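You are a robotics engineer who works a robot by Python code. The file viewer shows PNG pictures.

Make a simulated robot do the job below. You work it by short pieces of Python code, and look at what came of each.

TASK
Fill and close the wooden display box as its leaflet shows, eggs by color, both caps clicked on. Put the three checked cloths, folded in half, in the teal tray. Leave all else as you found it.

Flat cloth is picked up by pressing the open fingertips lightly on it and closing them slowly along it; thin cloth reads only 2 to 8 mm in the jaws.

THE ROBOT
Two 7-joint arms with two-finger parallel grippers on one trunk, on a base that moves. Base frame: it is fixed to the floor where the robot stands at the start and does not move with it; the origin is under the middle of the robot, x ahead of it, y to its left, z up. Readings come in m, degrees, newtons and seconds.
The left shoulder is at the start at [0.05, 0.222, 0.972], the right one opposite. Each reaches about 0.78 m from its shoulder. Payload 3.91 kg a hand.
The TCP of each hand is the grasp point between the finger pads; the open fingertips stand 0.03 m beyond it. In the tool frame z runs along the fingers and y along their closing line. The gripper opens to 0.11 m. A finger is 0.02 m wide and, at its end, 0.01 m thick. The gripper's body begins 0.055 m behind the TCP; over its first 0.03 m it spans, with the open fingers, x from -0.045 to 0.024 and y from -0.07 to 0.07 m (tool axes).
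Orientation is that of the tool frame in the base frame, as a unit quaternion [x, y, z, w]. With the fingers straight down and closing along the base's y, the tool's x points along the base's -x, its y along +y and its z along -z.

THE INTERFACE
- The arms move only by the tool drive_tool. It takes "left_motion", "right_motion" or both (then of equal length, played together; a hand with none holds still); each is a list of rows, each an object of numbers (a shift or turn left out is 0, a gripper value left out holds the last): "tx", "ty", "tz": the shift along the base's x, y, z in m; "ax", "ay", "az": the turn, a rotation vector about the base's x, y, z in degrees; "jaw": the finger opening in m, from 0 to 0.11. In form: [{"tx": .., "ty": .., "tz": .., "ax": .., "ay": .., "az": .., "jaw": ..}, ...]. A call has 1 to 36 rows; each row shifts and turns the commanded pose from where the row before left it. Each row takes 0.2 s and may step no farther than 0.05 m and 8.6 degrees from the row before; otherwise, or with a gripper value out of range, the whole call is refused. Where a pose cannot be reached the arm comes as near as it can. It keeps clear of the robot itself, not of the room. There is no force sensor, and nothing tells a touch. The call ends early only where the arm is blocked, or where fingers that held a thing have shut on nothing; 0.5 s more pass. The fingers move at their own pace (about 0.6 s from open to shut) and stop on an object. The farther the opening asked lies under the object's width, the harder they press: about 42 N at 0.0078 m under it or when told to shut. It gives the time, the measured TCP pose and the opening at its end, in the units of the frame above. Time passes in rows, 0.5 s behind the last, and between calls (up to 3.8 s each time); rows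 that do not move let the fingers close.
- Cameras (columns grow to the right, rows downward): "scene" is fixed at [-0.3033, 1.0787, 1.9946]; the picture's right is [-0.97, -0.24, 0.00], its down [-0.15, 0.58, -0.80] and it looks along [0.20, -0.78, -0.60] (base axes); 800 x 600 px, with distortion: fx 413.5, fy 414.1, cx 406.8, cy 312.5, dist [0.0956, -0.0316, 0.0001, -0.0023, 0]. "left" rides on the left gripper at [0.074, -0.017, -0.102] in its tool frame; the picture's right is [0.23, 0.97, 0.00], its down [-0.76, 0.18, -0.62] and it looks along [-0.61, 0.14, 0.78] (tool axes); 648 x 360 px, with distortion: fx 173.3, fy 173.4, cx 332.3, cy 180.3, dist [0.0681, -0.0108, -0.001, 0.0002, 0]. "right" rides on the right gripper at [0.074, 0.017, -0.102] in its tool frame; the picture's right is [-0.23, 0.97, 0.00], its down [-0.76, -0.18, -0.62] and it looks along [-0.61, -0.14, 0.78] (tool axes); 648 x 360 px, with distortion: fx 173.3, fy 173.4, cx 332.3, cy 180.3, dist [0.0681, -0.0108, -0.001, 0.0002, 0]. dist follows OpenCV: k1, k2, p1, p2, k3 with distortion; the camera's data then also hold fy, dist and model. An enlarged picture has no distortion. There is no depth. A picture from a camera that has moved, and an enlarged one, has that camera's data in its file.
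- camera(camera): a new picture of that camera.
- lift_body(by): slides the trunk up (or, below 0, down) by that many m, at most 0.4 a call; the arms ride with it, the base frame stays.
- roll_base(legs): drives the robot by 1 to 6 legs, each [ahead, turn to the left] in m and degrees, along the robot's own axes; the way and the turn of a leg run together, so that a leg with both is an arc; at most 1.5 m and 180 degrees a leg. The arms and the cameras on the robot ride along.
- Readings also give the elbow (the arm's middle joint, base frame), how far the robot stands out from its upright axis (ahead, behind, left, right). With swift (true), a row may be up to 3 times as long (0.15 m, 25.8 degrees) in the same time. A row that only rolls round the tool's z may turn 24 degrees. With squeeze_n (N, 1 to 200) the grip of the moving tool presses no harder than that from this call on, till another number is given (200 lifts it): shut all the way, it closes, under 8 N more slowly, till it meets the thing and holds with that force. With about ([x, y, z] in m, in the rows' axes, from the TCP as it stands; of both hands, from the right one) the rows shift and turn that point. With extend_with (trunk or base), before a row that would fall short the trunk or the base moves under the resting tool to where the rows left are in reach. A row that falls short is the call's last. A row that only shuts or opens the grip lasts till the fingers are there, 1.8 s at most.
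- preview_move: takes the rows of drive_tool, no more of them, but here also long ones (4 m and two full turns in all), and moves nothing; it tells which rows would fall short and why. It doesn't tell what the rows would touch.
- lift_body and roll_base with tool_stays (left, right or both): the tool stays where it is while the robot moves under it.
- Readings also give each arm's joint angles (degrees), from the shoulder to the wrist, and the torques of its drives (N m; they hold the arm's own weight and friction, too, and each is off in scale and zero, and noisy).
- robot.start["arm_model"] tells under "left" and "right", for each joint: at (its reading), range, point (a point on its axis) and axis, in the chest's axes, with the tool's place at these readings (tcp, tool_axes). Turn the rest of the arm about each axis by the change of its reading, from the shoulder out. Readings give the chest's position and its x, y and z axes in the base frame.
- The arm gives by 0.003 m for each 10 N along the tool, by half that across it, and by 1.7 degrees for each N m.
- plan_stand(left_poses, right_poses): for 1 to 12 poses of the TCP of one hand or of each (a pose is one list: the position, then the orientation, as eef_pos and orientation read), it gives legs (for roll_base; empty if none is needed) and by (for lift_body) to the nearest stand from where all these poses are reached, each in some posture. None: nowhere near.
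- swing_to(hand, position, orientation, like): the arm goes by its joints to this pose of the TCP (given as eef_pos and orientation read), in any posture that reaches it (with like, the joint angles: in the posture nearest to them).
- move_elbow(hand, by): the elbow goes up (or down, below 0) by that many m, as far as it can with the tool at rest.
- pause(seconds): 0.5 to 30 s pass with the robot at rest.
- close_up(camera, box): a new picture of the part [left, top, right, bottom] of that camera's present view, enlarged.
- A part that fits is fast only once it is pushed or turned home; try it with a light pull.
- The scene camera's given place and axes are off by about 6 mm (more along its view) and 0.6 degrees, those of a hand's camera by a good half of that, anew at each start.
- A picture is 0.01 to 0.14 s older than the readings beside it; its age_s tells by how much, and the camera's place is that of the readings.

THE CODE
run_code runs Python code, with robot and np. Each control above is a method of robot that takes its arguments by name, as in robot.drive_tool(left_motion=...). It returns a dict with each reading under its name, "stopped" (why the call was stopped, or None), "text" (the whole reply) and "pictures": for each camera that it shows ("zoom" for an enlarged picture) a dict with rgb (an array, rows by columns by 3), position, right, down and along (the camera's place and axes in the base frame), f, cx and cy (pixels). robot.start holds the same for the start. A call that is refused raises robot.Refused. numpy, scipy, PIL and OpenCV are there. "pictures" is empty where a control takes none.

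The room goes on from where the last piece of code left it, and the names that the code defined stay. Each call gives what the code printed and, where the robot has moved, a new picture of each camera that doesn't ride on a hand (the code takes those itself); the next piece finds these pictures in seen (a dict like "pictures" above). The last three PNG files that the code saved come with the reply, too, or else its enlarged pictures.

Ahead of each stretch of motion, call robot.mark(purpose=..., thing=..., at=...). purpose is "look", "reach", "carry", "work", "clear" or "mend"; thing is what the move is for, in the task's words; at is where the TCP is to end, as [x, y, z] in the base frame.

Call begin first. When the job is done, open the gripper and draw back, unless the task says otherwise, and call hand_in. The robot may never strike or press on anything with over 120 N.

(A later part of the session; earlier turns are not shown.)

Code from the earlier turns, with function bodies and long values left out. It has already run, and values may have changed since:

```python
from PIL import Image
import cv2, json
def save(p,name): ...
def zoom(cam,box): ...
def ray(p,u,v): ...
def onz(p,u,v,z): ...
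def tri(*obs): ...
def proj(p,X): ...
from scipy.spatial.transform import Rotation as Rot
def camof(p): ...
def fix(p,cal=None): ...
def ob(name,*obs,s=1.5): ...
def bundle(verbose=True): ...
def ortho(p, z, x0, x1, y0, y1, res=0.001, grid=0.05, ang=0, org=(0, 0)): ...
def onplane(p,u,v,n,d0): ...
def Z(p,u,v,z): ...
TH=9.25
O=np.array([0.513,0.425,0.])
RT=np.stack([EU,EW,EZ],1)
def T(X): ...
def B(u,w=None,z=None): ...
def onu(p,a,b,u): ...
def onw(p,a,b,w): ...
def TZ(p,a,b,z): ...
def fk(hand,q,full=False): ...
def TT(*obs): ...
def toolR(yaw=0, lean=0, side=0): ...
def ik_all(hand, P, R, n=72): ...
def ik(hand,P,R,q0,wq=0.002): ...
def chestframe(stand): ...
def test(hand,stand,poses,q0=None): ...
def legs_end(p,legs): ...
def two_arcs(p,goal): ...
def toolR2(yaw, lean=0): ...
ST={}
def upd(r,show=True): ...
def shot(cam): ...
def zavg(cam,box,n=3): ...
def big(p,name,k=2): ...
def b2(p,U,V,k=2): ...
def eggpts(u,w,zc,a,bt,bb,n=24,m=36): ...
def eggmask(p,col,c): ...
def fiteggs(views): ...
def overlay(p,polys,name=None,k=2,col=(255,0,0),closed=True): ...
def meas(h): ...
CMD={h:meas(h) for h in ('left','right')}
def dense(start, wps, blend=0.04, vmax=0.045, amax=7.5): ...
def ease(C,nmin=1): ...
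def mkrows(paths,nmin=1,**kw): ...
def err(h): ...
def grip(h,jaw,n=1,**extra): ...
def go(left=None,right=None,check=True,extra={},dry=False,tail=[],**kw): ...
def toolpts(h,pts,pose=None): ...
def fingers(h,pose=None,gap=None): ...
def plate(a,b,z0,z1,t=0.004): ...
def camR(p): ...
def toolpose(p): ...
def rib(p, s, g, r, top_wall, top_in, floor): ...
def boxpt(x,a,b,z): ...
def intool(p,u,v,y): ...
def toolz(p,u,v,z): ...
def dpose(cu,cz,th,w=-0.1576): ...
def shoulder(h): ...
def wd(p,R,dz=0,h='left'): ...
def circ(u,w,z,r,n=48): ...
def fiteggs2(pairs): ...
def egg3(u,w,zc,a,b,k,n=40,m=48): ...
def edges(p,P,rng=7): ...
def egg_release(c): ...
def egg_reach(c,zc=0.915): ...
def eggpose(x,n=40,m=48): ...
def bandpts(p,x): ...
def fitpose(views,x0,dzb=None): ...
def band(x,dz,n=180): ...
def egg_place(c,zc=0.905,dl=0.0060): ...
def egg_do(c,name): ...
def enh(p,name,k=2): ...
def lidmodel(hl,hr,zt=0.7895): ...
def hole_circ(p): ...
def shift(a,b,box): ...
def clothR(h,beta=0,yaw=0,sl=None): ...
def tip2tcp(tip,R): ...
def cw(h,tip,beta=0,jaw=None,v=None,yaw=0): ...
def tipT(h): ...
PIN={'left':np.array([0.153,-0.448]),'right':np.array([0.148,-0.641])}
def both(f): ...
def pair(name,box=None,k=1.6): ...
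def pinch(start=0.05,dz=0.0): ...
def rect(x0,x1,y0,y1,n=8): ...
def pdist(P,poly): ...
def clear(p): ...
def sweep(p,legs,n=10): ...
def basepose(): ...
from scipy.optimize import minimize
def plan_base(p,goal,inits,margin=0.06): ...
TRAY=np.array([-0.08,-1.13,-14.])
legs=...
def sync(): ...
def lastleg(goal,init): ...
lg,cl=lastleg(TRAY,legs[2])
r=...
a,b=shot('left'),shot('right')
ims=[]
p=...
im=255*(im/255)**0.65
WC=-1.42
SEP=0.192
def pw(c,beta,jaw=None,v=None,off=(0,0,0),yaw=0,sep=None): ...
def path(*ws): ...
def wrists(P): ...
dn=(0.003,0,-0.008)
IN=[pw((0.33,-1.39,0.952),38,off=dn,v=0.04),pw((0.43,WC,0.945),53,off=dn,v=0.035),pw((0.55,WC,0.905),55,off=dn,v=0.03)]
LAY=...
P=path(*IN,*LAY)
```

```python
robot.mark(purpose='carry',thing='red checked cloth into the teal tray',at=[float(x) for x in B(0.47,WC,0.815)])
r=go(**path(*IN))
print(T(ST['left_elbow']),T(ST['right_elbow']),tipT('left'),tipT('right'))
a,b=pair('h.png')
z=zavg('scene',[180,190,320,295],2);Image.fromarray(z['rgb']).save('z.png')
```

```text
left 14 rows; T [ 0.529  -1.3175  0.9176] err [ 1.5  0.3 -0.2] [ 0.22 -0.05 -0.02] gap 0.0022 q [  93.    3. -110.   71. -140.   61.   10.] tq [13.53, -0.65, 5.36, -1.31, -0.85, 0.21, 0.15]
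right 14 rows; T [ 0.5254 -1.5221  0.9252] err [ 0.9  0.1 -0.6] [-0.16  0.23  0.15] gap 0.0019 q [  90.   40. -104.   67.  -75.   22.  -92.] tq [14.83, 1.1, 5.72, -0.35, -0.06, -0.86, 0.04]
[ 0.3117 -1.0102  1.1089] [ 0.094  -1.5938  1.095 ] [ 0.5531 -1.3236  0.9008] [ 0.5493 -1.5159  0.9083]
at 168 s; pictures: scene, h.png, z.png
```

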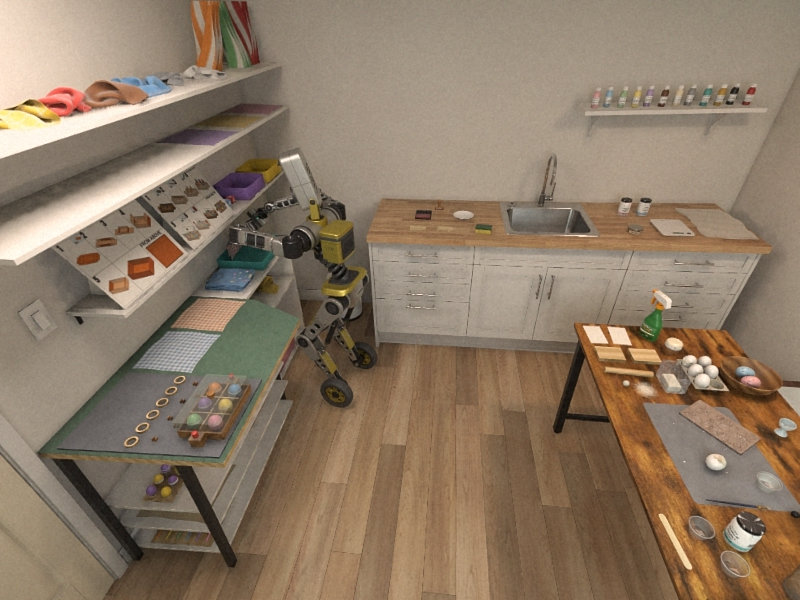

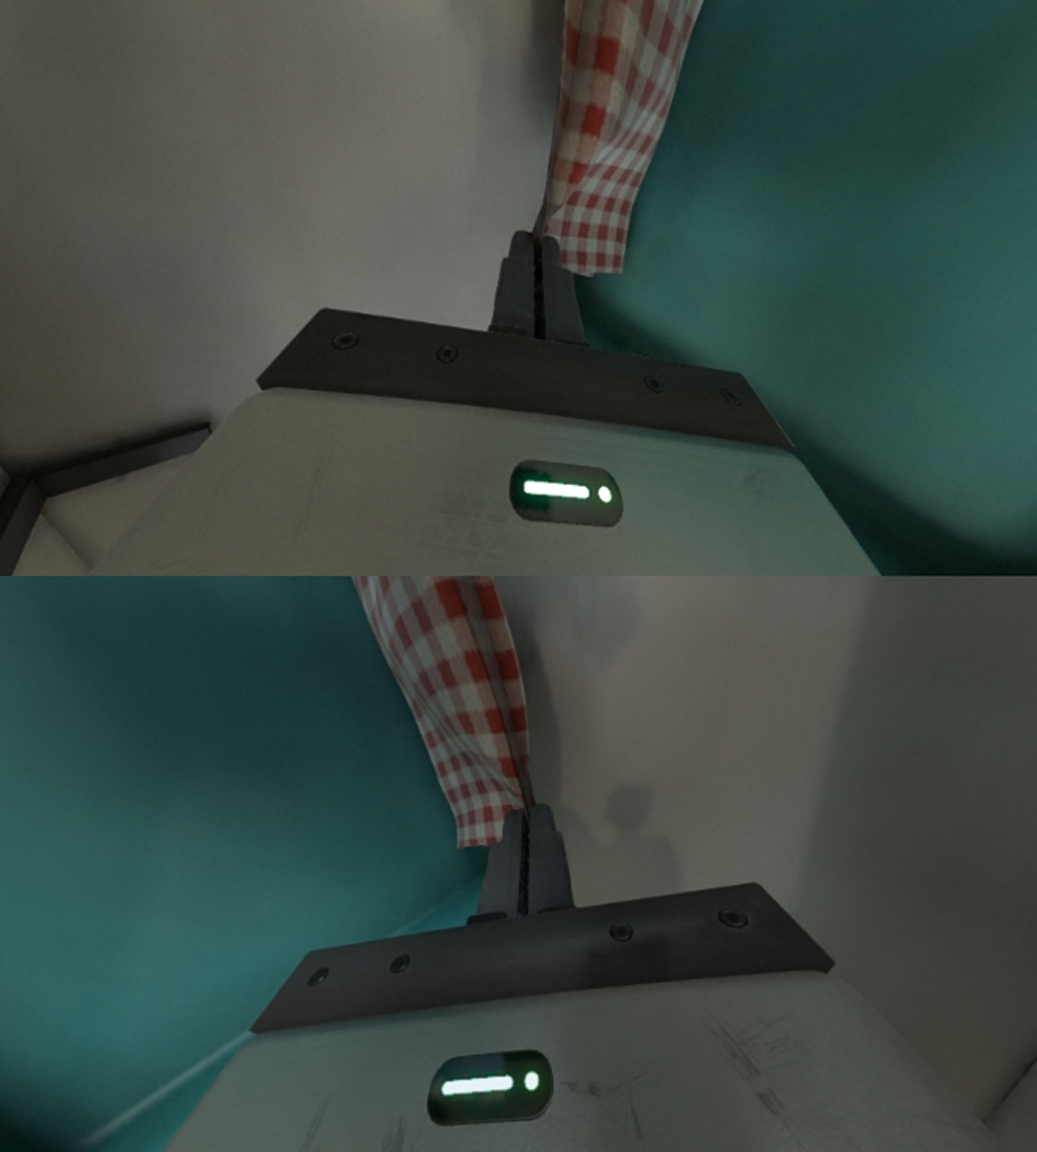

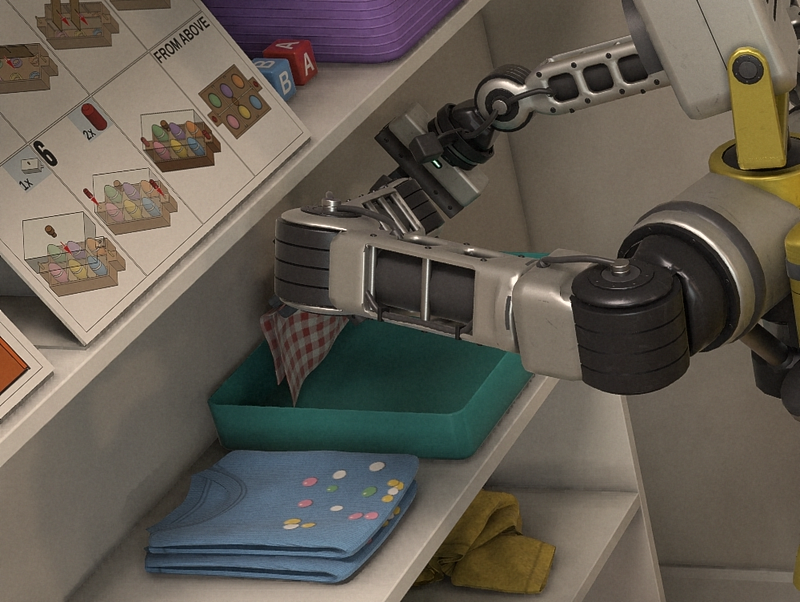

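```python
print(TT((a,622/1.6,272/1.6),(z,295,407)))
print(TT((a,592/1.6,275/1.6),(z,279,384)))
for zz in (0.78,0.79,0.80,0.81): print(zz,TZ(a,622/1.6,272/1.6,zz),TZ(b,457/1.6,(847-576)/1.6,zz),TZ(z,295,407,zz),TZ(z,279,384,zz))
z2=zavg('scene',[212,235,262,275],4);Image.fromarray((255*(z2['rgb']/255.)**0.7).astype(np.uint8)).save('z.png')
a2,b2_=zavg('left',[260,0,500,220],3),zavg('right',[164,0,404,220],3)
Image.fromarray((255*(np.hstack([a2['rgb'],b2_['rgb']])/255.)**0.6).astype(np.uint8)).save('h.png')
```

```text
(array([ 0.5557, -1.2989,  0.7941]), array([1.4, 1.4]))
(array([ 0.5633, -1.2953,  0.8226]), array([1., 1.]))
0.78 [ 0.5651 -1.2933  0.78  ] [ 0.5818 -1.5545  0.78  ] [ 0.5685 -1.3222  0.78  ] [ 0.6075 -1.3695  0.78  ]
0.79 [ 0.5596 -1.2969  0.79  ] [ 0.5757 -1.5507  0.79  ] [ 0.5581 -1.3049  0.79  ] [ 0.5968 -1.3518  0.79  ]
0.8 [ 0.554  -1.3005  0.8   ] [ 0.5695 -1.547   0.8   ] [ 0.5477 -1.2877  0.8   ] [ 0.5861 -1.3342  0.8   ]
0.81 [ 0.5485 -1.3041  0.81  ] [ 0.5634 -1.5432  0.81  ] [ 0.5373 -1.2704  0.81  ] [ 0.5754 -1.3166  0.81  ]
at 168 s; pictures: z.png, h.png
```

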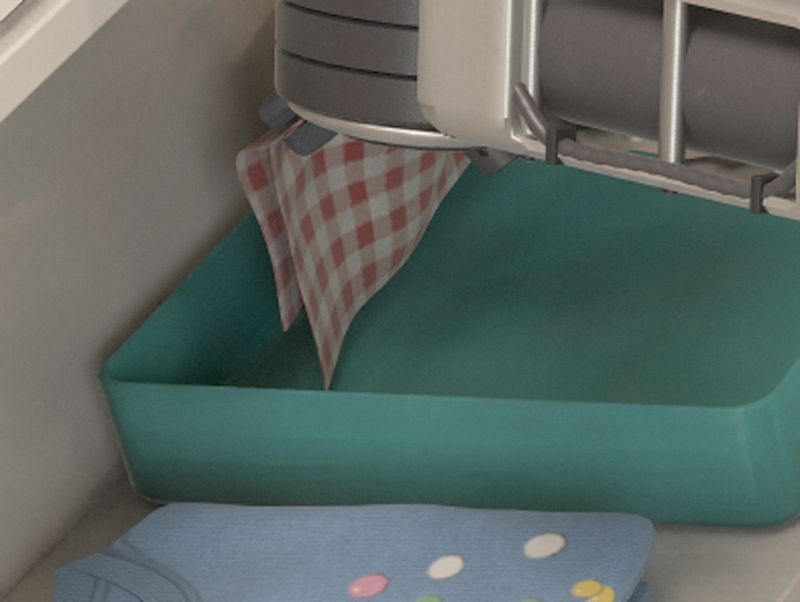

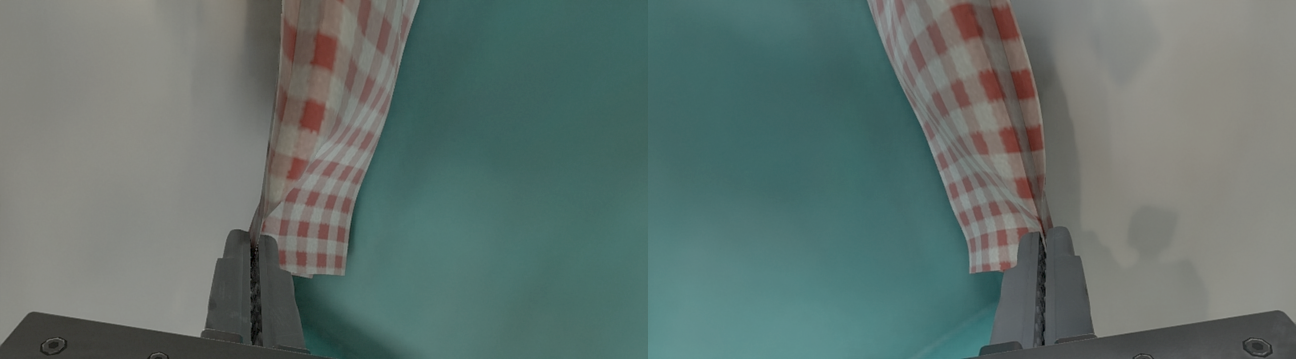

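```python
def enh(im,g=0.6,k=1):
    im=im.astype(float);im=im/np.percentile(im,99.5);im=np.clip(im,0,1)**g*255
    return cv2.resize(im.astype(np.uint8),None,fx=k,fy=k,interpolation=cv2.INTER_CUBIC)
ims=[]
for c,bx in (('left',[320,0,450,190]),('right',[210,0,350,190])):
    fr=np.mean([shot(c)['rgb'].astype(float) for _ in range(8)],0)
    ims.append(enh(fr[bx[1]:bx[3],bx[0]:bx[2]],0.9,5))
Image.fromarray(np.hstack(ims)).save('h.png')
```

```text
at 168 s; pictures: h.png
```

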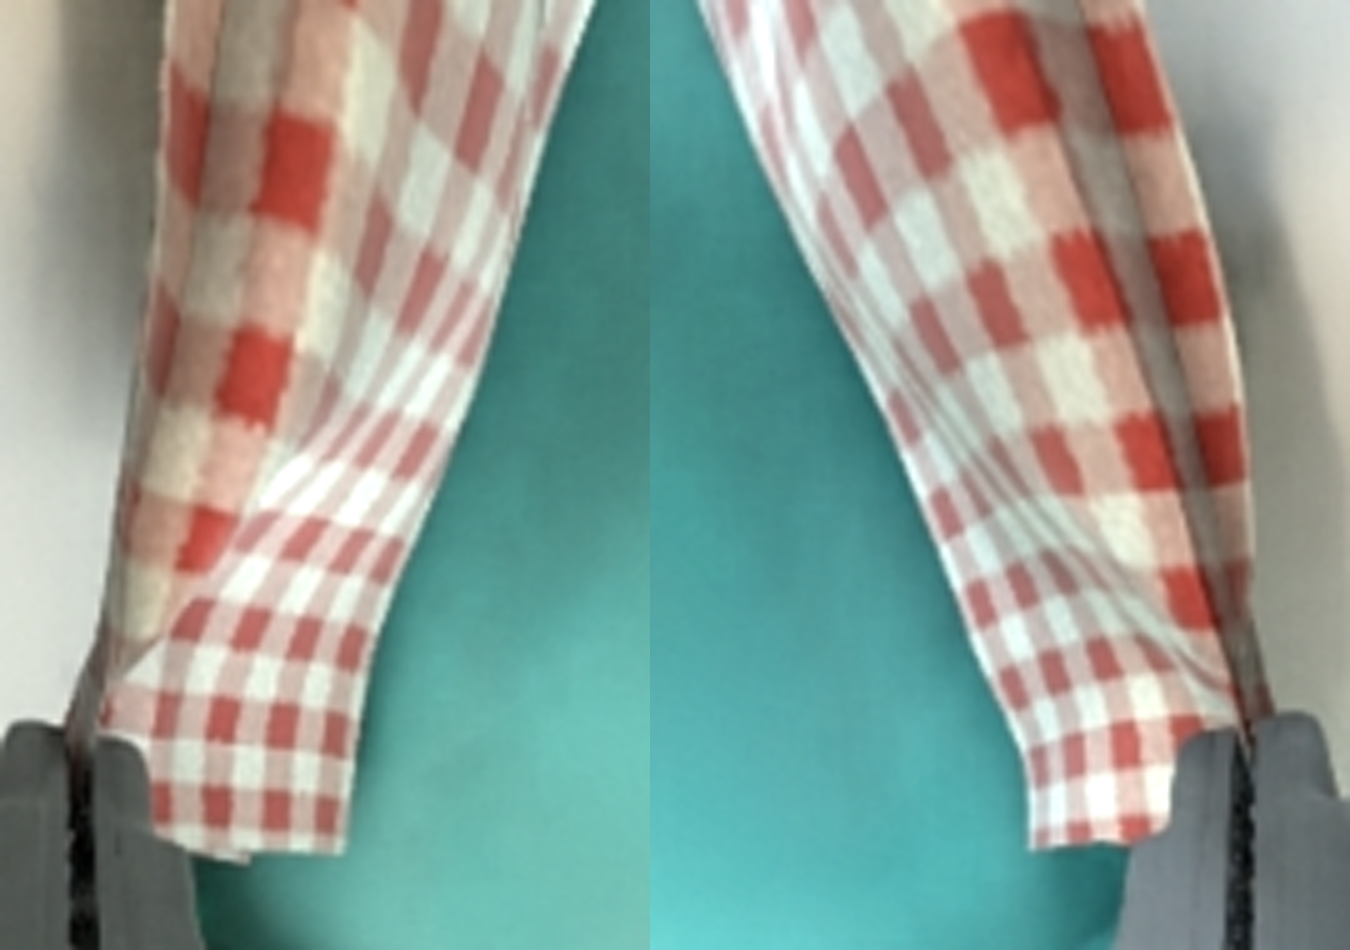

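```python
LAY=[pw((0.574,WC,0.894),55,off=dn,v=0.016),pw((0.525,WC,0.853),47,off=(0.006,0,-0.005),v=0.016),pw((0.466,WC,0.796),30,off=(0.006,0,0),v=0.016)]
wrists(path(*LAY))
robot.mark(purpose='carry',thing='red checked cloth, laid folded in the teal tray',at=[float(x) for x in B(0.451,WC,0.821)])
r=go(**path(*LAY),blend=0.012)
print(T(ST['left_elbow']),T(ST['right_elbow']),tipT('left'),tipT('right'))
def look(name='h.png',zbox=[212,235,272,280]):
    a,b=shot('left'),shot('right')
    Image.fromarray(enh(np.vstack([a['rgb'],b['rgb']]),0.8,1.6)).save(name)
    z=zavg('scene',zbox,3);Image.fromarray(enh(z['rgb'],0.8)).save('z.png');return a,b,z
a,b,z=look()
```

```text
left [([0.399, -1.278, 1.013], 0.518), ([0.371, -1.278, 0.997], 0.501), ([0.361, -1.278, 0.982], 0.498)]
right [([0.396, -1.562, 1.021], 0.533), ([0.365, -1.562, 1.002], 0.508), ([0.355, -1.562, 0.982], 0.504)]
left 12 rows; T [ 0.455  -1.3177  0.8211] err [ 0.7  0.1 -0.3] [-0.17 -0.27  0.21] gap 0.0022 q [  85.    4. -106.   72. -122.   60.    4.] tq [12.89, -0.75, 5.59, -0.51, -0.57, -0.11, 0.13]
right 12 rows; T [ 0.449  -1.5216  0.8214] err [ 0.6  0.7 -0. ] [-0.14 -0.23 -0.03] gap 0.0019 q [  88.   42. -110.   70.  -74.   38.  -87.] tq [13.22, 1.46, 5.55, -0.76, 0.15, -0.3, -0.1]
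[ 0.3102 -1.007   1.065 ] [ 0.0873 -1.5978  1.083 ] [ 0.4698 -1.3239  0.7958] [ 0.4637 -1.5154  0.796 ]
at 170 s; pictures: scene, h.png, z.png
```

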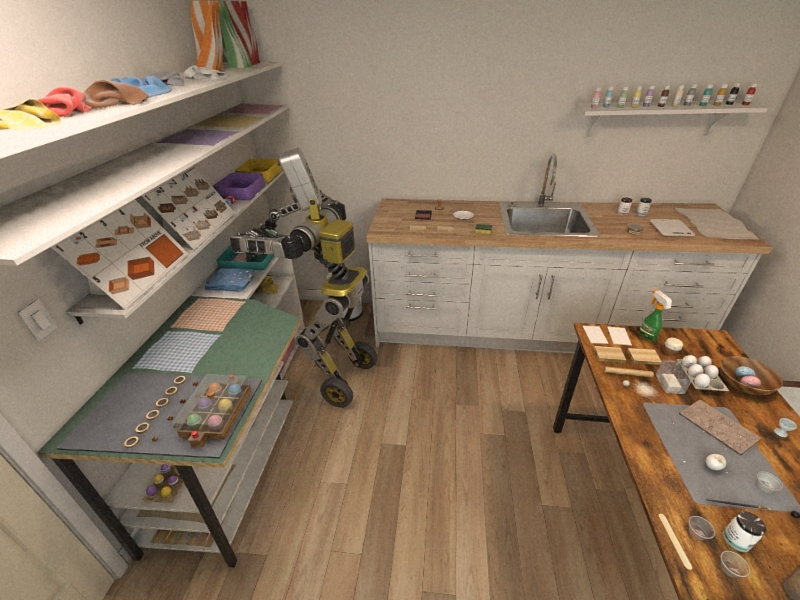

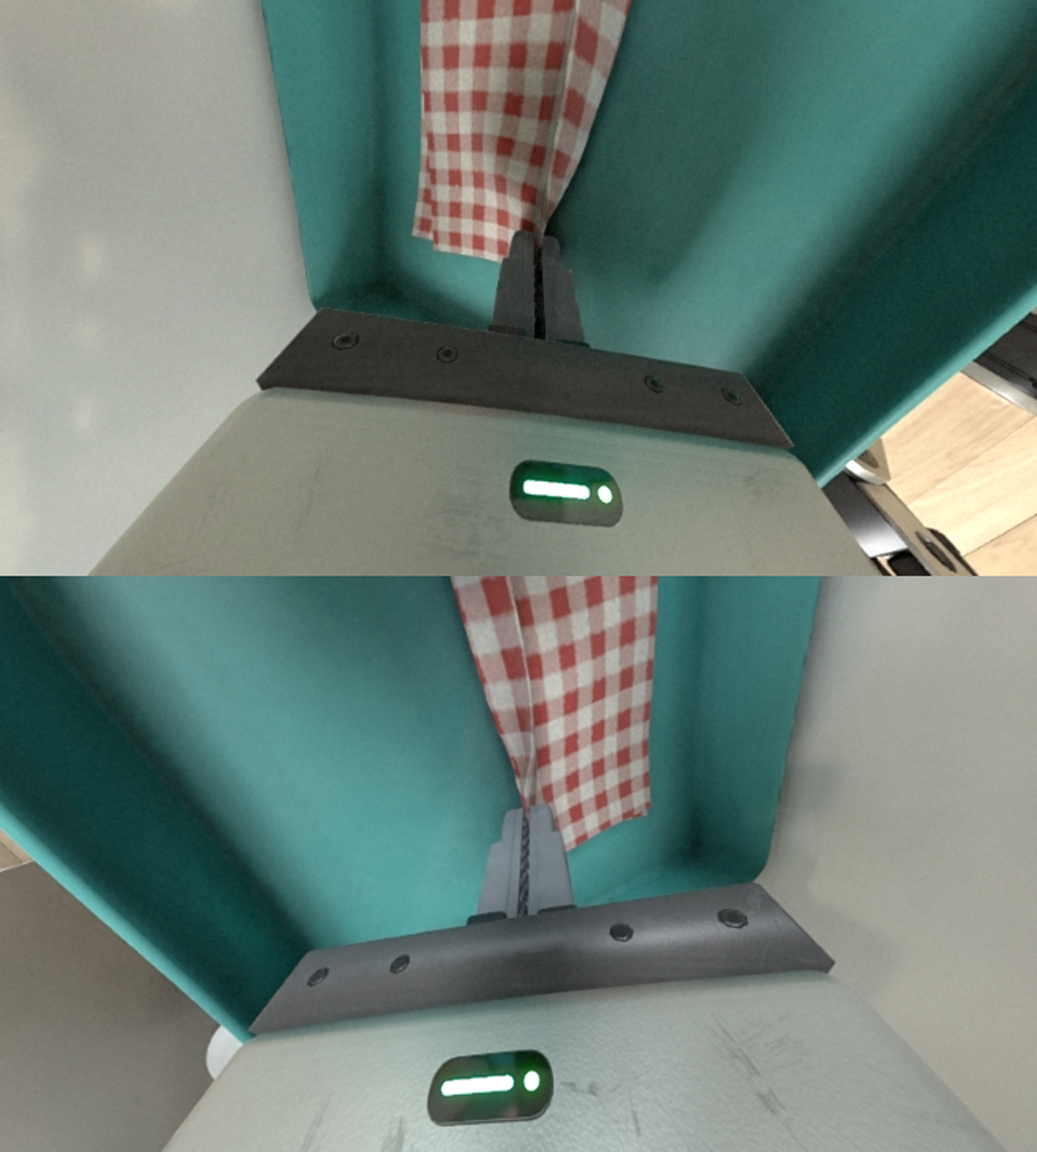

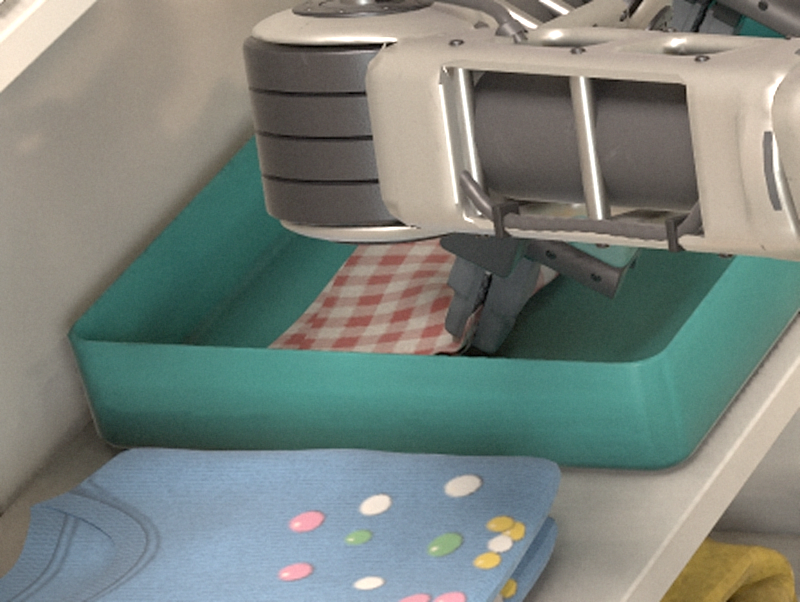

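```python
OUT=[pw((0.459,WC,0.802),29,0.026,v=0.006,off=(0.004,0,0)),pw((0.43,WC,0.824),27,0.034,v=0.018),pw((0.41,WC,0.90),27,0.05,v=0.035)]
robot.mark(purpose='clear',thing='red checked cloth in the teal tray',at=[float(x) for x in B(0.396,WC,0.926)])
r=go(**path(*OUT),blend=0.015)
a,b,z=look()
def tray_ortho(ps,z=0.783,name='o.png'):
    Image.fromarray(enh(np.hstack([ortho(p,z,0.33,0.64,-1.62,-1.22,res=0.0006,grid=0.05,ang=TH,org=O[:2]) for p in ps]),0.8)).save(name)
tray_ortho([a,b])
```

```text
left 8 rows; T [ 0.3973 -1.3174  0.9258] err [ 0.6  0.4 -0.3] [-0.12  0.1   0.14] gap 0.0485 q [  95.    7.  -98.   87. -113.   73.    8.] tq [12.03, -0.59, 6.35, -1.48, -0.57, -0.1, 0.07]
right 8 rows; T [ 0.3971 -1.5224  0.9266] err [ 0.5 -0.2  0.5] [ 0.25  0.16 -0.23] gap 0.0511 q [ 102.   53. -110.   87.  -77.   51.  -77.] tq [11.59, -0.22, 6.25, -1.23, 0.11, -0.48, -0.03]
at 173 s; pictures: scene, h.png, z.png, o.png
```

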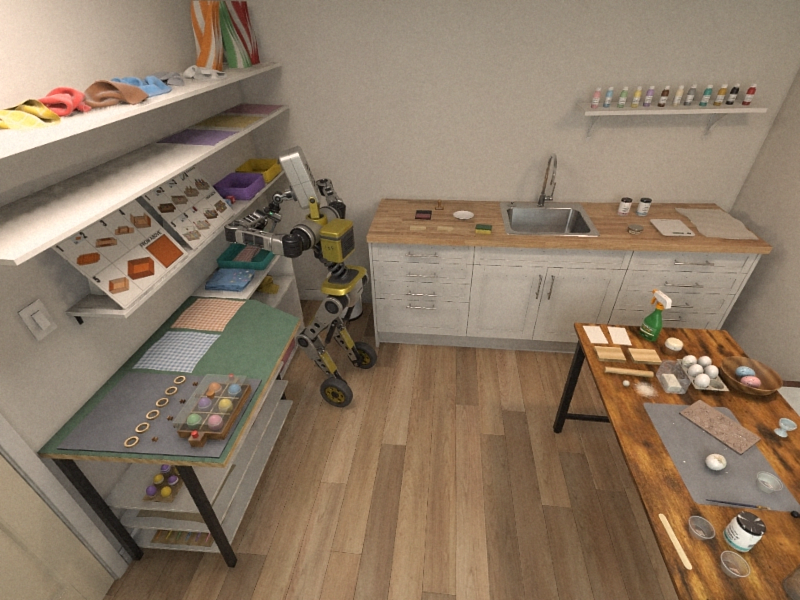

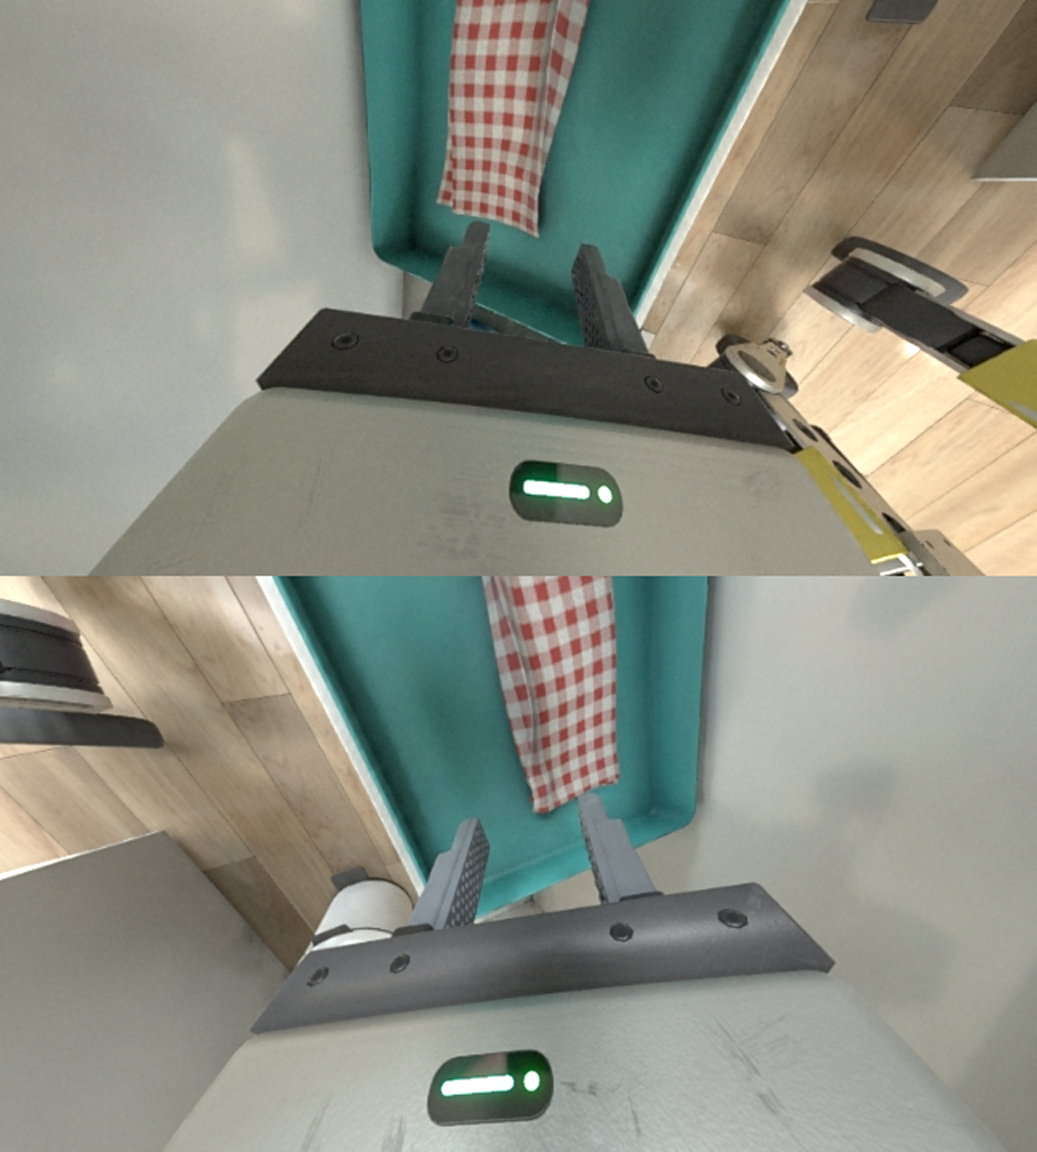

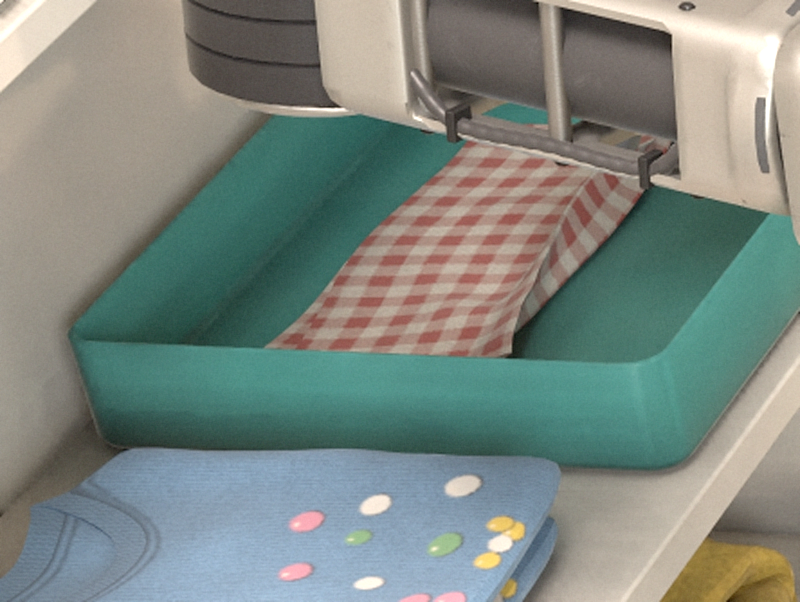

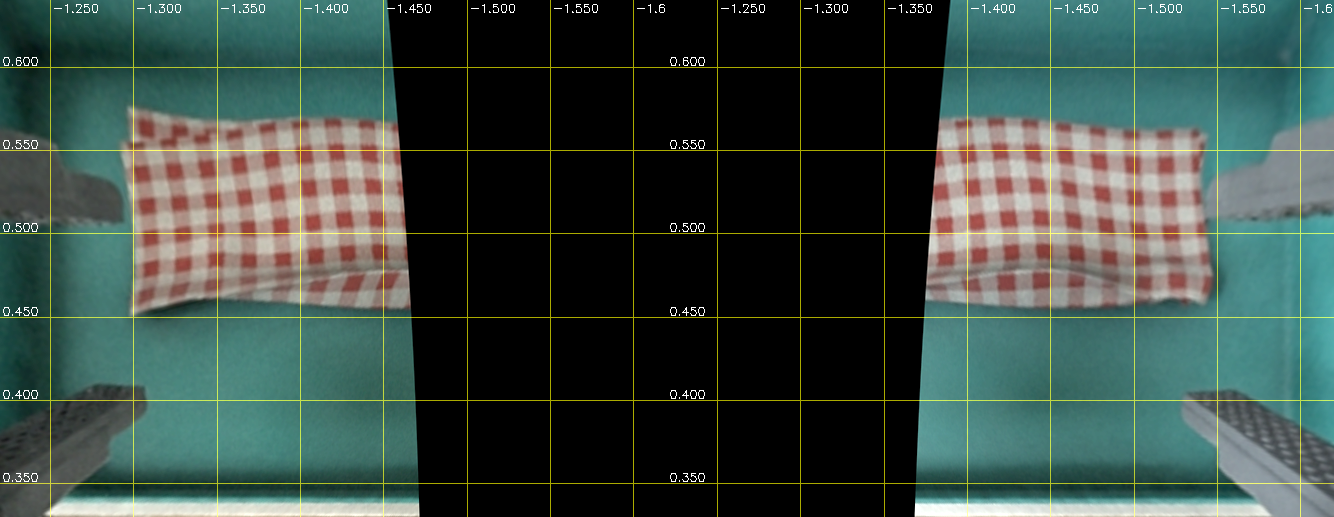

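```python
def virt(P,S):
    cur=basepose();d=cur[2]-S[2];Rz=Rot.from_euler('z',d,degrees=True).as_matrix();o={}
    for h in P:
        o[h]=[(Rz@(np.array(w[0])-[S[0],S[1],0])+[cur[0],cur[1],0],Rz@w[1])+tuple(w[2:]) for w in P[h]]
    return o
def pv_long(P):
    rows={}
    for h in P:
        p,R=CMD[h];rr=[]
        for w in P[h]:
            q=B(w[0]);d=q-p;rv=np.degrees(Rot.from_matrix(w[1]@R.T).as_rotvec());p,R=q,w[1]
            rr.append({k:float(x) for k,x in zip(('tx','ty','tz','ax','ay','az'),[*d,*rv])})
        rows[h+'_motion']=rr
    print(robot.preview_move(**rows)['text'])
def pickpath(u,w):
    return [pw((0.36,w,0.87),15),pw((u-0.005,w,0.81),3),pw((u,w,0.7815),0),pw((u-0.01,w,0.82),12),pw((u-0.05,w,0.88),28),pw((0.33,w,0.95),30)]
def laypath(s,bend):
    return [pw((0.33,-1.39,0.952),38),pw((0.43,WC,0.945),50),pw((0.574-s,WC,0.90),52),pw((0.525-s,WC,0.858),42),pw((0.466-s,WC,0.80),bend),pw((0.41-s/2,WC,0.9),20)]
for S in ([-0.11,-0.72,8],[-0.12,-0.68,5]):
    P=virt(path(*pickpath(0.449,-0.53)),S);print(S,clear(np.array(S)).round(3),[[wd(w[0],w[1],0,h) for w in P[h]] for h in P]);pv_long(P)
for S in ([-0.02,-1.10,3],[-0.03,-1.11,3],[-0.02,-1.12,6]):
    P=virt(path(*laypath(0.03,22),pw((0.33,-1.2,0.9),15),*pickpath(0.449,-0.8035),pw((0.33,-1.1,0.952),30),*laypath(0.06,16)),S);print(S,clear(np.array(S)).round(3),[[wd(w[0],w[1],0,h) for w in P[h]] for h in P]);pv_long(P)
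z=zavg('scene',[270,250,400,410],2);im=z['rgb'].copy();bp=basepose();c,s=np.cos(np.radians(bp[2])),np.sin(np.radians(bp[2]))
def rb(x,y,zz): return B(bp[0]+c*x-s*y,bp[1]+s*x+c*y,zz)
for zz,col in ((0.78,(0,255,255)),(0.45,(255,0,255))):
    for xx in (0,0.1,0.2):
        uv=proj(fix(z),np.array([rb(xx,-0.245,zz),rb(xx,0.245,zz)])).astype(int);cv2.line(im,tuple(map(int,uv[0])),tuple(map(int,uv[1])),col,1)
Image.fromarray(enh(im,0.8,1.6)).save('z.png')
```

```text
[-0.11, -0.72, 8] [0.078 0.078 0.257 0.467 0.049] [[0.41, 0.54, 0.561, 0.502, 0.405, 0.332], [0.425, 0.537, 0.556, 0.503, 0.42, 0.364]]
every row is in reach
[-0.12, -0.68, 5] [0.089 0.099 0.28  0.517 0.064] [[0.4, 0.532, 0.553, 0.494, 0.395, 0.32], [0.421, 0.539, 0.559, 0.504, 0.417, 0.356]]
every row is in reach
[-0.02, -1.1, 3] [ 0.066  0.029  0.187  0.104 -0.032] [[0.414, 0.473, 0.542, 0.53, 0.536, 0.504, 0.315, 0.358, 0.473, 0.493, 0.439, 0.354, 0.297, 0.223, 0.414, 0.473, 0.523, 0.511, 0.529, 0.495], [0.264, 0.33, 0.418, 0.403, 0.41, 0.37, 0.234, 0.458, 0.547, 0.563, 0.519, 0.455, 0.417, 0.2, 0.264, 0.33, 0.395, 0.38, 0.402, 0.359]]
left hand would fall short: row 3, 4, 5, 14, 15, 16, 17 (row 3: joint 2 at its end (1 is at the shoulder); short by 0.016 m and 0.0 degrees; another posture of the arm reaches the last pose; with extend_with the robot looks for a place from which the rows are in reach)
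right hand would fall short: row 14, 15, 16, 17 (row 14: joint 4 at its end (1 is at the shoulder); short by 0.038 m and 0.0 degrees; another posture of the arm reaches the last pose; with extend_with the robot looks for a place from which the rows are in reach)
[-0.03, -1.11, 3] [ 0.08   0.039  0.197  0.094 -0.022] [[0.41, 0.47, 0.542, 0.528, 0.535, 0.502, 0.317, 0.372, 0.486, 0.506, 0.452, 0.368, 0.311, 0.229, 0.41, 0.47, 0.522, 0.509, 0.528, 0.493], [0.262, 0.33, 0.42, 0.404, 0.412, 0.372, 0.243, 0.472, 0.561, 0.577, 0.533, 0.469, 0.43, 0.213, 0.262, 0.33, 0.396, 0.381, 0.404, 0.36]]
left hand would fall short: row 15, 16, 17 (row 15: the arm would meet the other arm; short by 0.165 m and 5.0 degrees; another posture of the arm reaches the last pose; with extend_with the robot looks for a place from which the rows are in reach)
right hand would fall short: row 10, 14, 15, 16, 17 (row 10: joint 2 at its end (1 is at the shoulder); short by 0.004 m and 0.0 degrees; another posture of the arm reaches the last pose; with extend_with the robot looks for a place from which the rows are in reach)
[-0.02, -1.12, 6] [ 0.091  0.039  0.175  0.073 -0.038] [[0.403, 0.464, 0.537, 0.523, 0.53, 0.497, 0.314, 0.378, 0.492, 0.511, 0.458, 0.374, 0.319, 0.228, 0.403, 0.464, 0.517, 0.504, 0.523, 0.488], [0.244, 0.311, 0.399, 0.384, 0.392, 0.351, 0.221, 0.465, 0.551, 0.567, 0.524, 0.462, 0.427, 0.197, 0.244, 0.311, 0.376, 0.361, 0.383, 0.34]]
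left hand would fall short: row 3, 15, 16, 17, 18, 19 (row 3: joint 2 at its end (1 is at the shoulder); short by 0.009 m and 0.0 degrees; another posture of the arm reaches the last pose; with extend_with the robot looks for a place from which the rows are in reach)
right hand would fall short: row 14, 15, 16, 17, 18, 19 (row 14: joint 4 at its end (1 is at the shoulder); short by 0.038 m and 0.0 degrees; another posture of the arm reaches the last pose; with extend_with the robot looks for a place from which the rows are in reach)
at 173 s; pictures: scene, z.png
```

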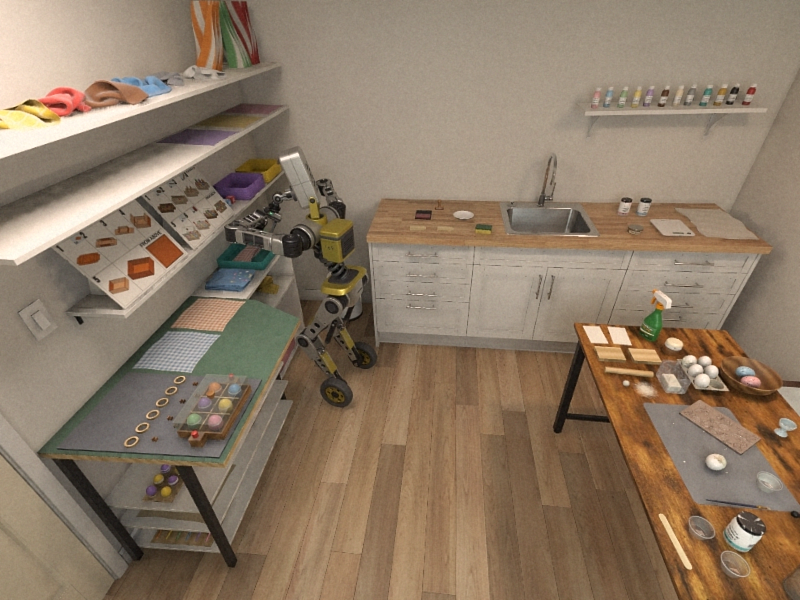

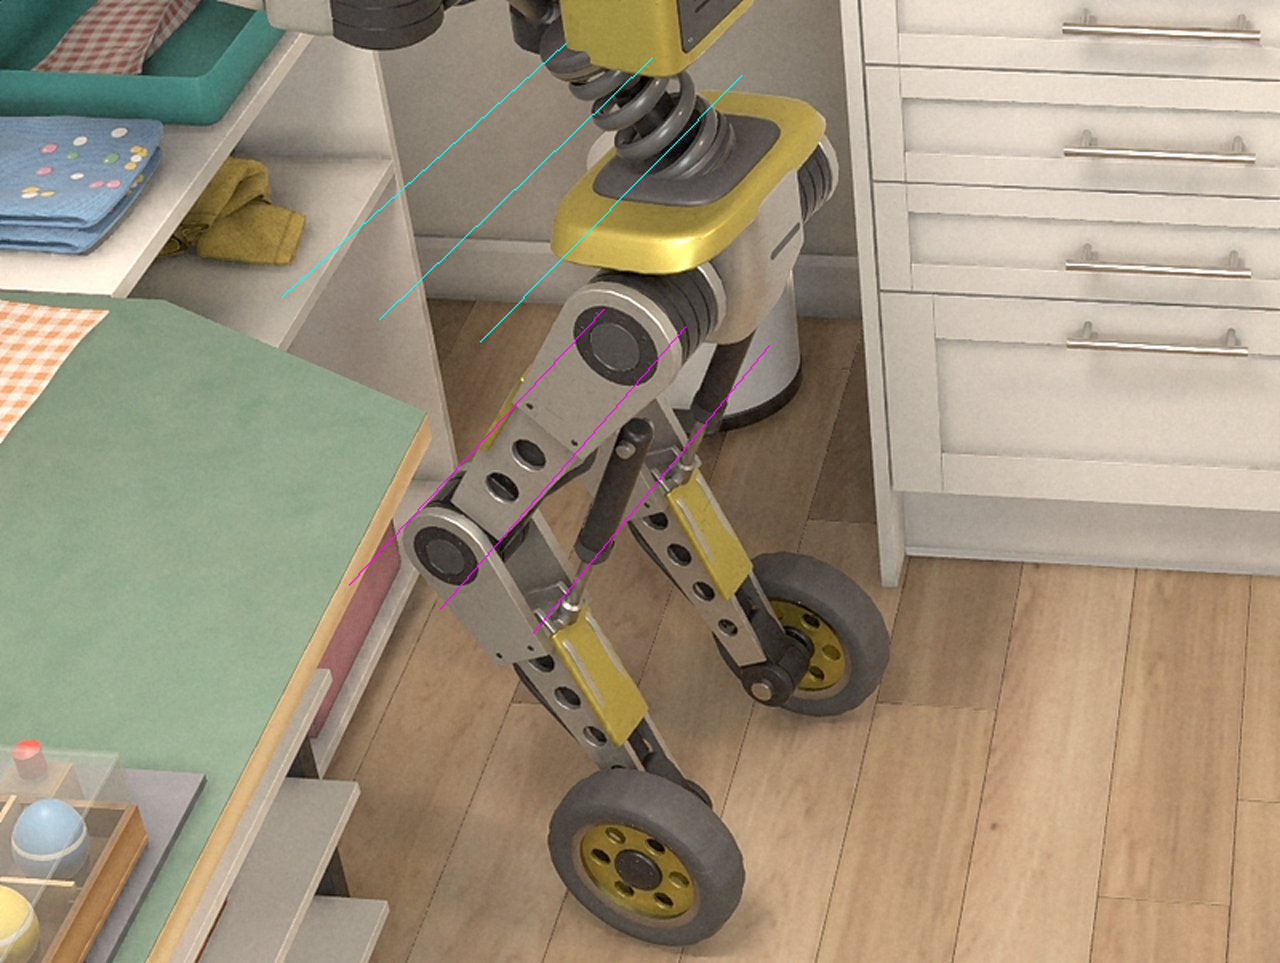

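```python
BLUE=[-0.115,-0.71,6]
cur=basepose()
legsB=plan_base(cur,BLUE,[[[-0.42,-78],[-0.2,60],[0.3,40]],[[-0.45,-30],[-0.05,60],[0.35,-10]],[[-0.2,-10],[0.0,80],[0.45,-50]],[[-0.3,-60],[-0.35,60],[0.4,20]],[[-0.25,20],[0.2,80],[0.3,-80]]],margin=0.06)
print(legsB)
```

```text
True 1.314 [[-0.3775, -72.52], [-0.2694, 52.63], [0.3299, 40.93]] [0.06  0.036 0.214 0.092 0.03 ]
True 1.314 [[-0.3775, -72.52], [-0.2694, 52.62], [0.3299, 40.94]] [0.06  0.036 0.214 0.092 0.03 ]
False 1.134 [[-0.298, 7.31], [0.0202, 53.18], [0.5127, -40.45]] [-0.107 -0.096  0.06   0.061 -0.111]
True 1.314 [[-0.3775, -72.52], [-0.2694, 52.64], [0.3299, 40.92]] [0.06  0.036 0.214 0.092 0.03 ]
False 1.232 [[-0.3198, 21.59], [0.2316, 67.04], [0.3072, -68.58]] [-0.01  -0.004  0.167  0.053 -0.048]
[[-0.3775, -72.52], [-0.2694, 52.62], [0.3299, 40.94]]
at 173 s; pictures: none, as the robot has not moved
```

```python
def carry(x=0.36,y=0.0,z=0.93,beta=8,jaw=None,v=None,off=(0,0,0)):
    bp=basepose();c,s=np.cos(np.radians(bp[2])),np.sin(np.radians(bp[2]))
    return pw((bp[0]+c*x-s*y,bp[1]+s*x+c*y,z),beta,jaw,v,off,yaw=bp[2])
def drive(legs,goal):
    r=upd(robot.roll_base(legs=legs[:-1]),False);sync()
    print('stopped',r['stopped'])
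    if r['stopped']: raise RuntimeError(r['text'])
    lg,cl=lastleg(goal,legs[-1])
    if not (cl[0]>0.035 and cl[1]>0.01 and cl[3]>0.04): raise RuntimeError('tight')
    r=upd(robot.roll_base(legs=lg));sync();print(basepose(),tipT('left'),tipT('right'));return r
robot.mark(purpose='reach',thing='blue checked cloth',at=[float(x) for x in B(0.449,-0.53,0.811)])
r=go(**path(carry(0.37,0.0,0.925,8,0.05)))
print(T(ST['left_elbow']),T(ST['right_elbow']),ST['stands out'])
r=drive(legsB,BLUE)
a,b=pair('h.png')
z=zavg('scene',[125,285,265,390],2);Image.fromarray(z['rgb']).save('z.png')
```

```text
left 8 rows; T [ 0.2984 -1.1288  0.9544] err [0.5 0.  0.3] [-0.14  0.08  0.08] gap 0.0485 q [ 98.  46. -90. 125. -88.  78. -11.] tq [8.63, -1.25, 5.38, -1.17, -0.16, -0.06, 0.06]
right 8 rows; T [ 0.2451 -1.3261  0.9542] err [0.3 0.2 0.1] [-0.2  -0.01  0.03] gap 0.0511 q [ 116.   43. -110.  125.  -81.   65.  -12.] tq [9.8, -0.59, 5.21, -1.6, -0.03, -0.17, -0.05]
[ 0.2879 -0.7956  1.127 ] [ 0.061  -1.5976  1.194 ] [0.42, 0.29, 0.48, 0.48]
stopped None
from [ -0.4272  -0.6235 -35.6024] leg [[0.331, 41.15]] end [-0.1143 -0.7075  5.5476] clear [0.085 0.091 0.271 0.487 0.057]
stopped: None
left T [ 0.2374 -0.5709  0.9547] gap 0.0485 q [ 98.  46. -90. 125. -88.  79. -11.] elbow [ 0.11 -0.26  1.13]
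right T [ 0.2552 -0.7741  0.9535] gap 0.0511 q [ 116.   43. -110.  126.  -81.   64.  -12.] elbow [ 0.18 -1.09  1.19]
chest [-0.1189 -0.7067  1.0973] xyh [0.5102, -0.2925, 14.7]
[-0.1189 -0.7067  5.3338] [ 0.242  -0.5766  0.9256] [ 0.2587 -0.7674  0.9245]
at 183 s; pictures: scene, h.png, z.png
```

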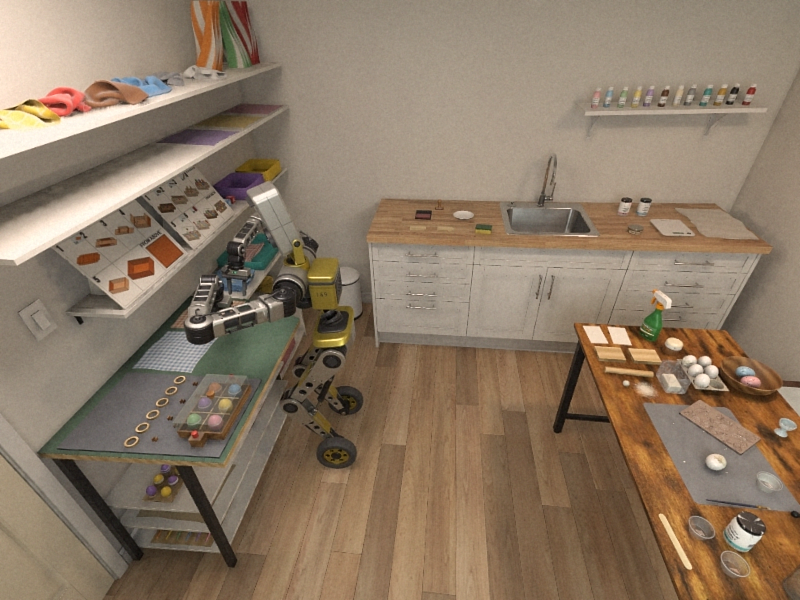

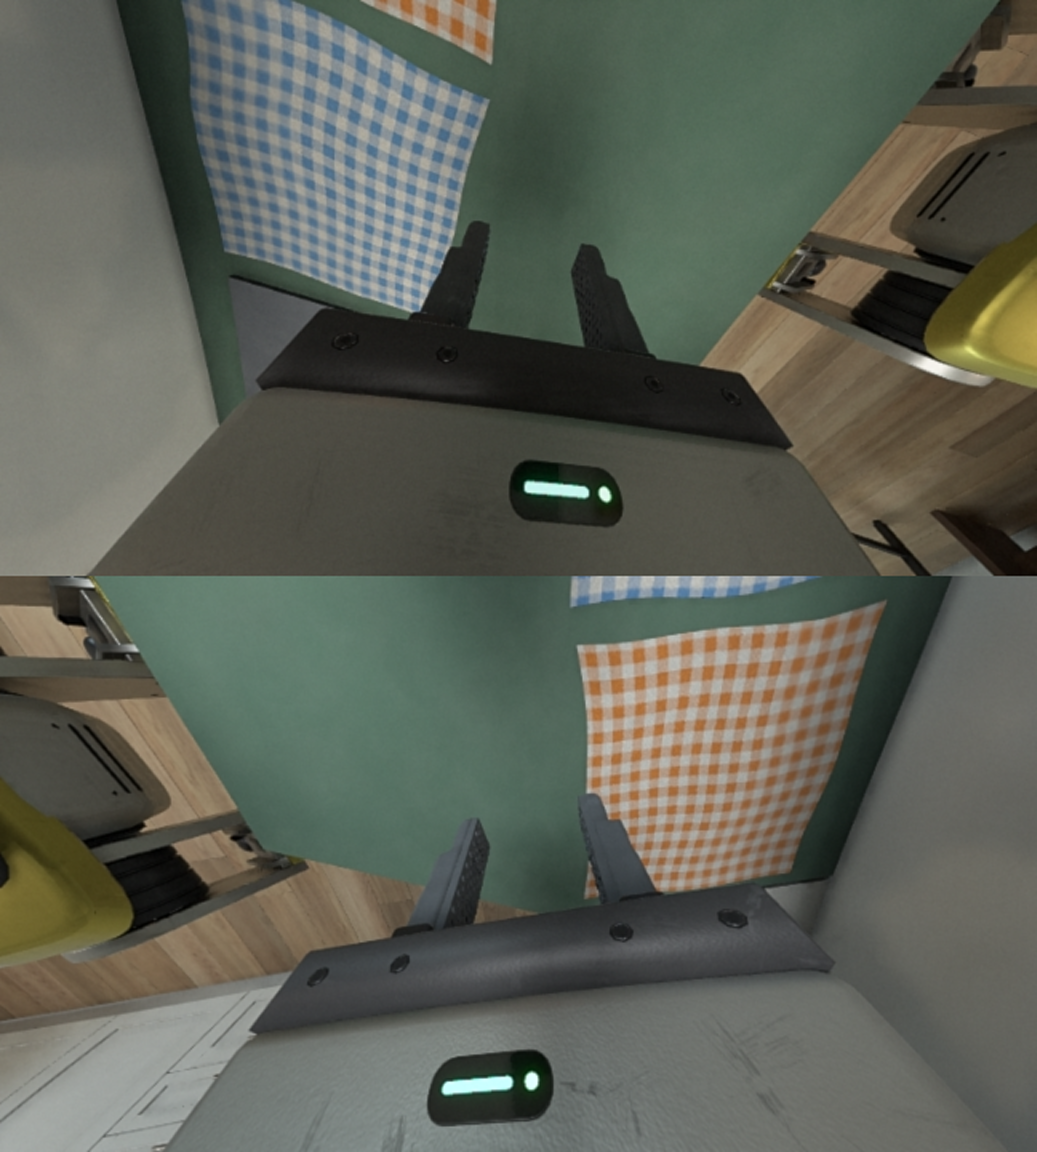

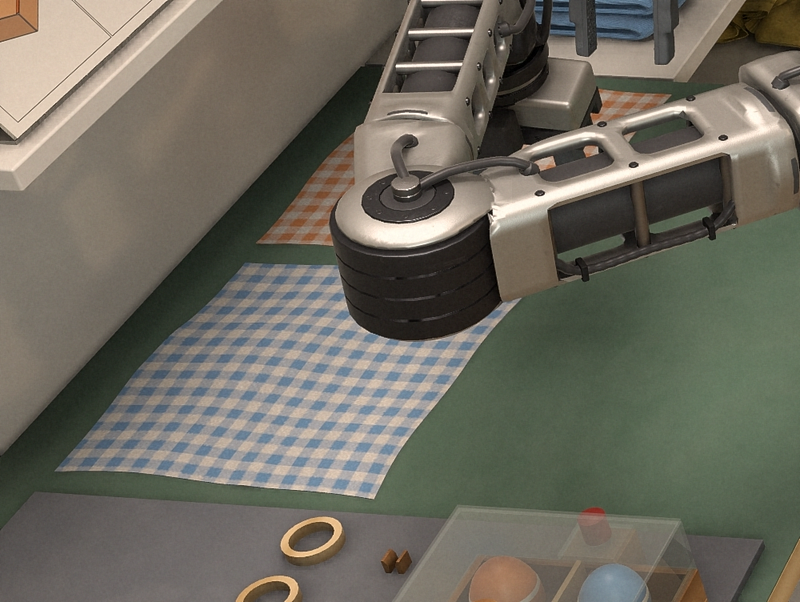

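```python
def avg(c,n=4):
    ps=[shot(c) for _ in range(n)];p=ps[0];p['rgb']=np.mean([q['rgb'] for q in ps],0).astype(np.uint8);return p
a,b=avg('left'),avg('right')
im=np.hstack([ortho(a,0.781,0.29,0.61,-0.70,-0.37,res=0.0005,grid=0.05,ang=TH,org=O[:2]),ortho(b,0.781,0.29,0.61,-0.96,-0.63,res=0.0005,grid=0.05,ang=TH,org=O[:2])])
Image.fromarray(enh(im,0.9)).save('o.png')
Image.fromarray(enh(ortho(z,0.781,0.29,0.61,-0.70,-0.37,res=0.0005,grid=0.05,ang=TH,org=O[:2]),0.9)).save('o2.png')
print(PIN)
```

```text
{'left': array([ 0.156, -0.449]), 'right': array([ 0.148, -0.641])}
at 183 s; pictures: o.png, o2.png
```

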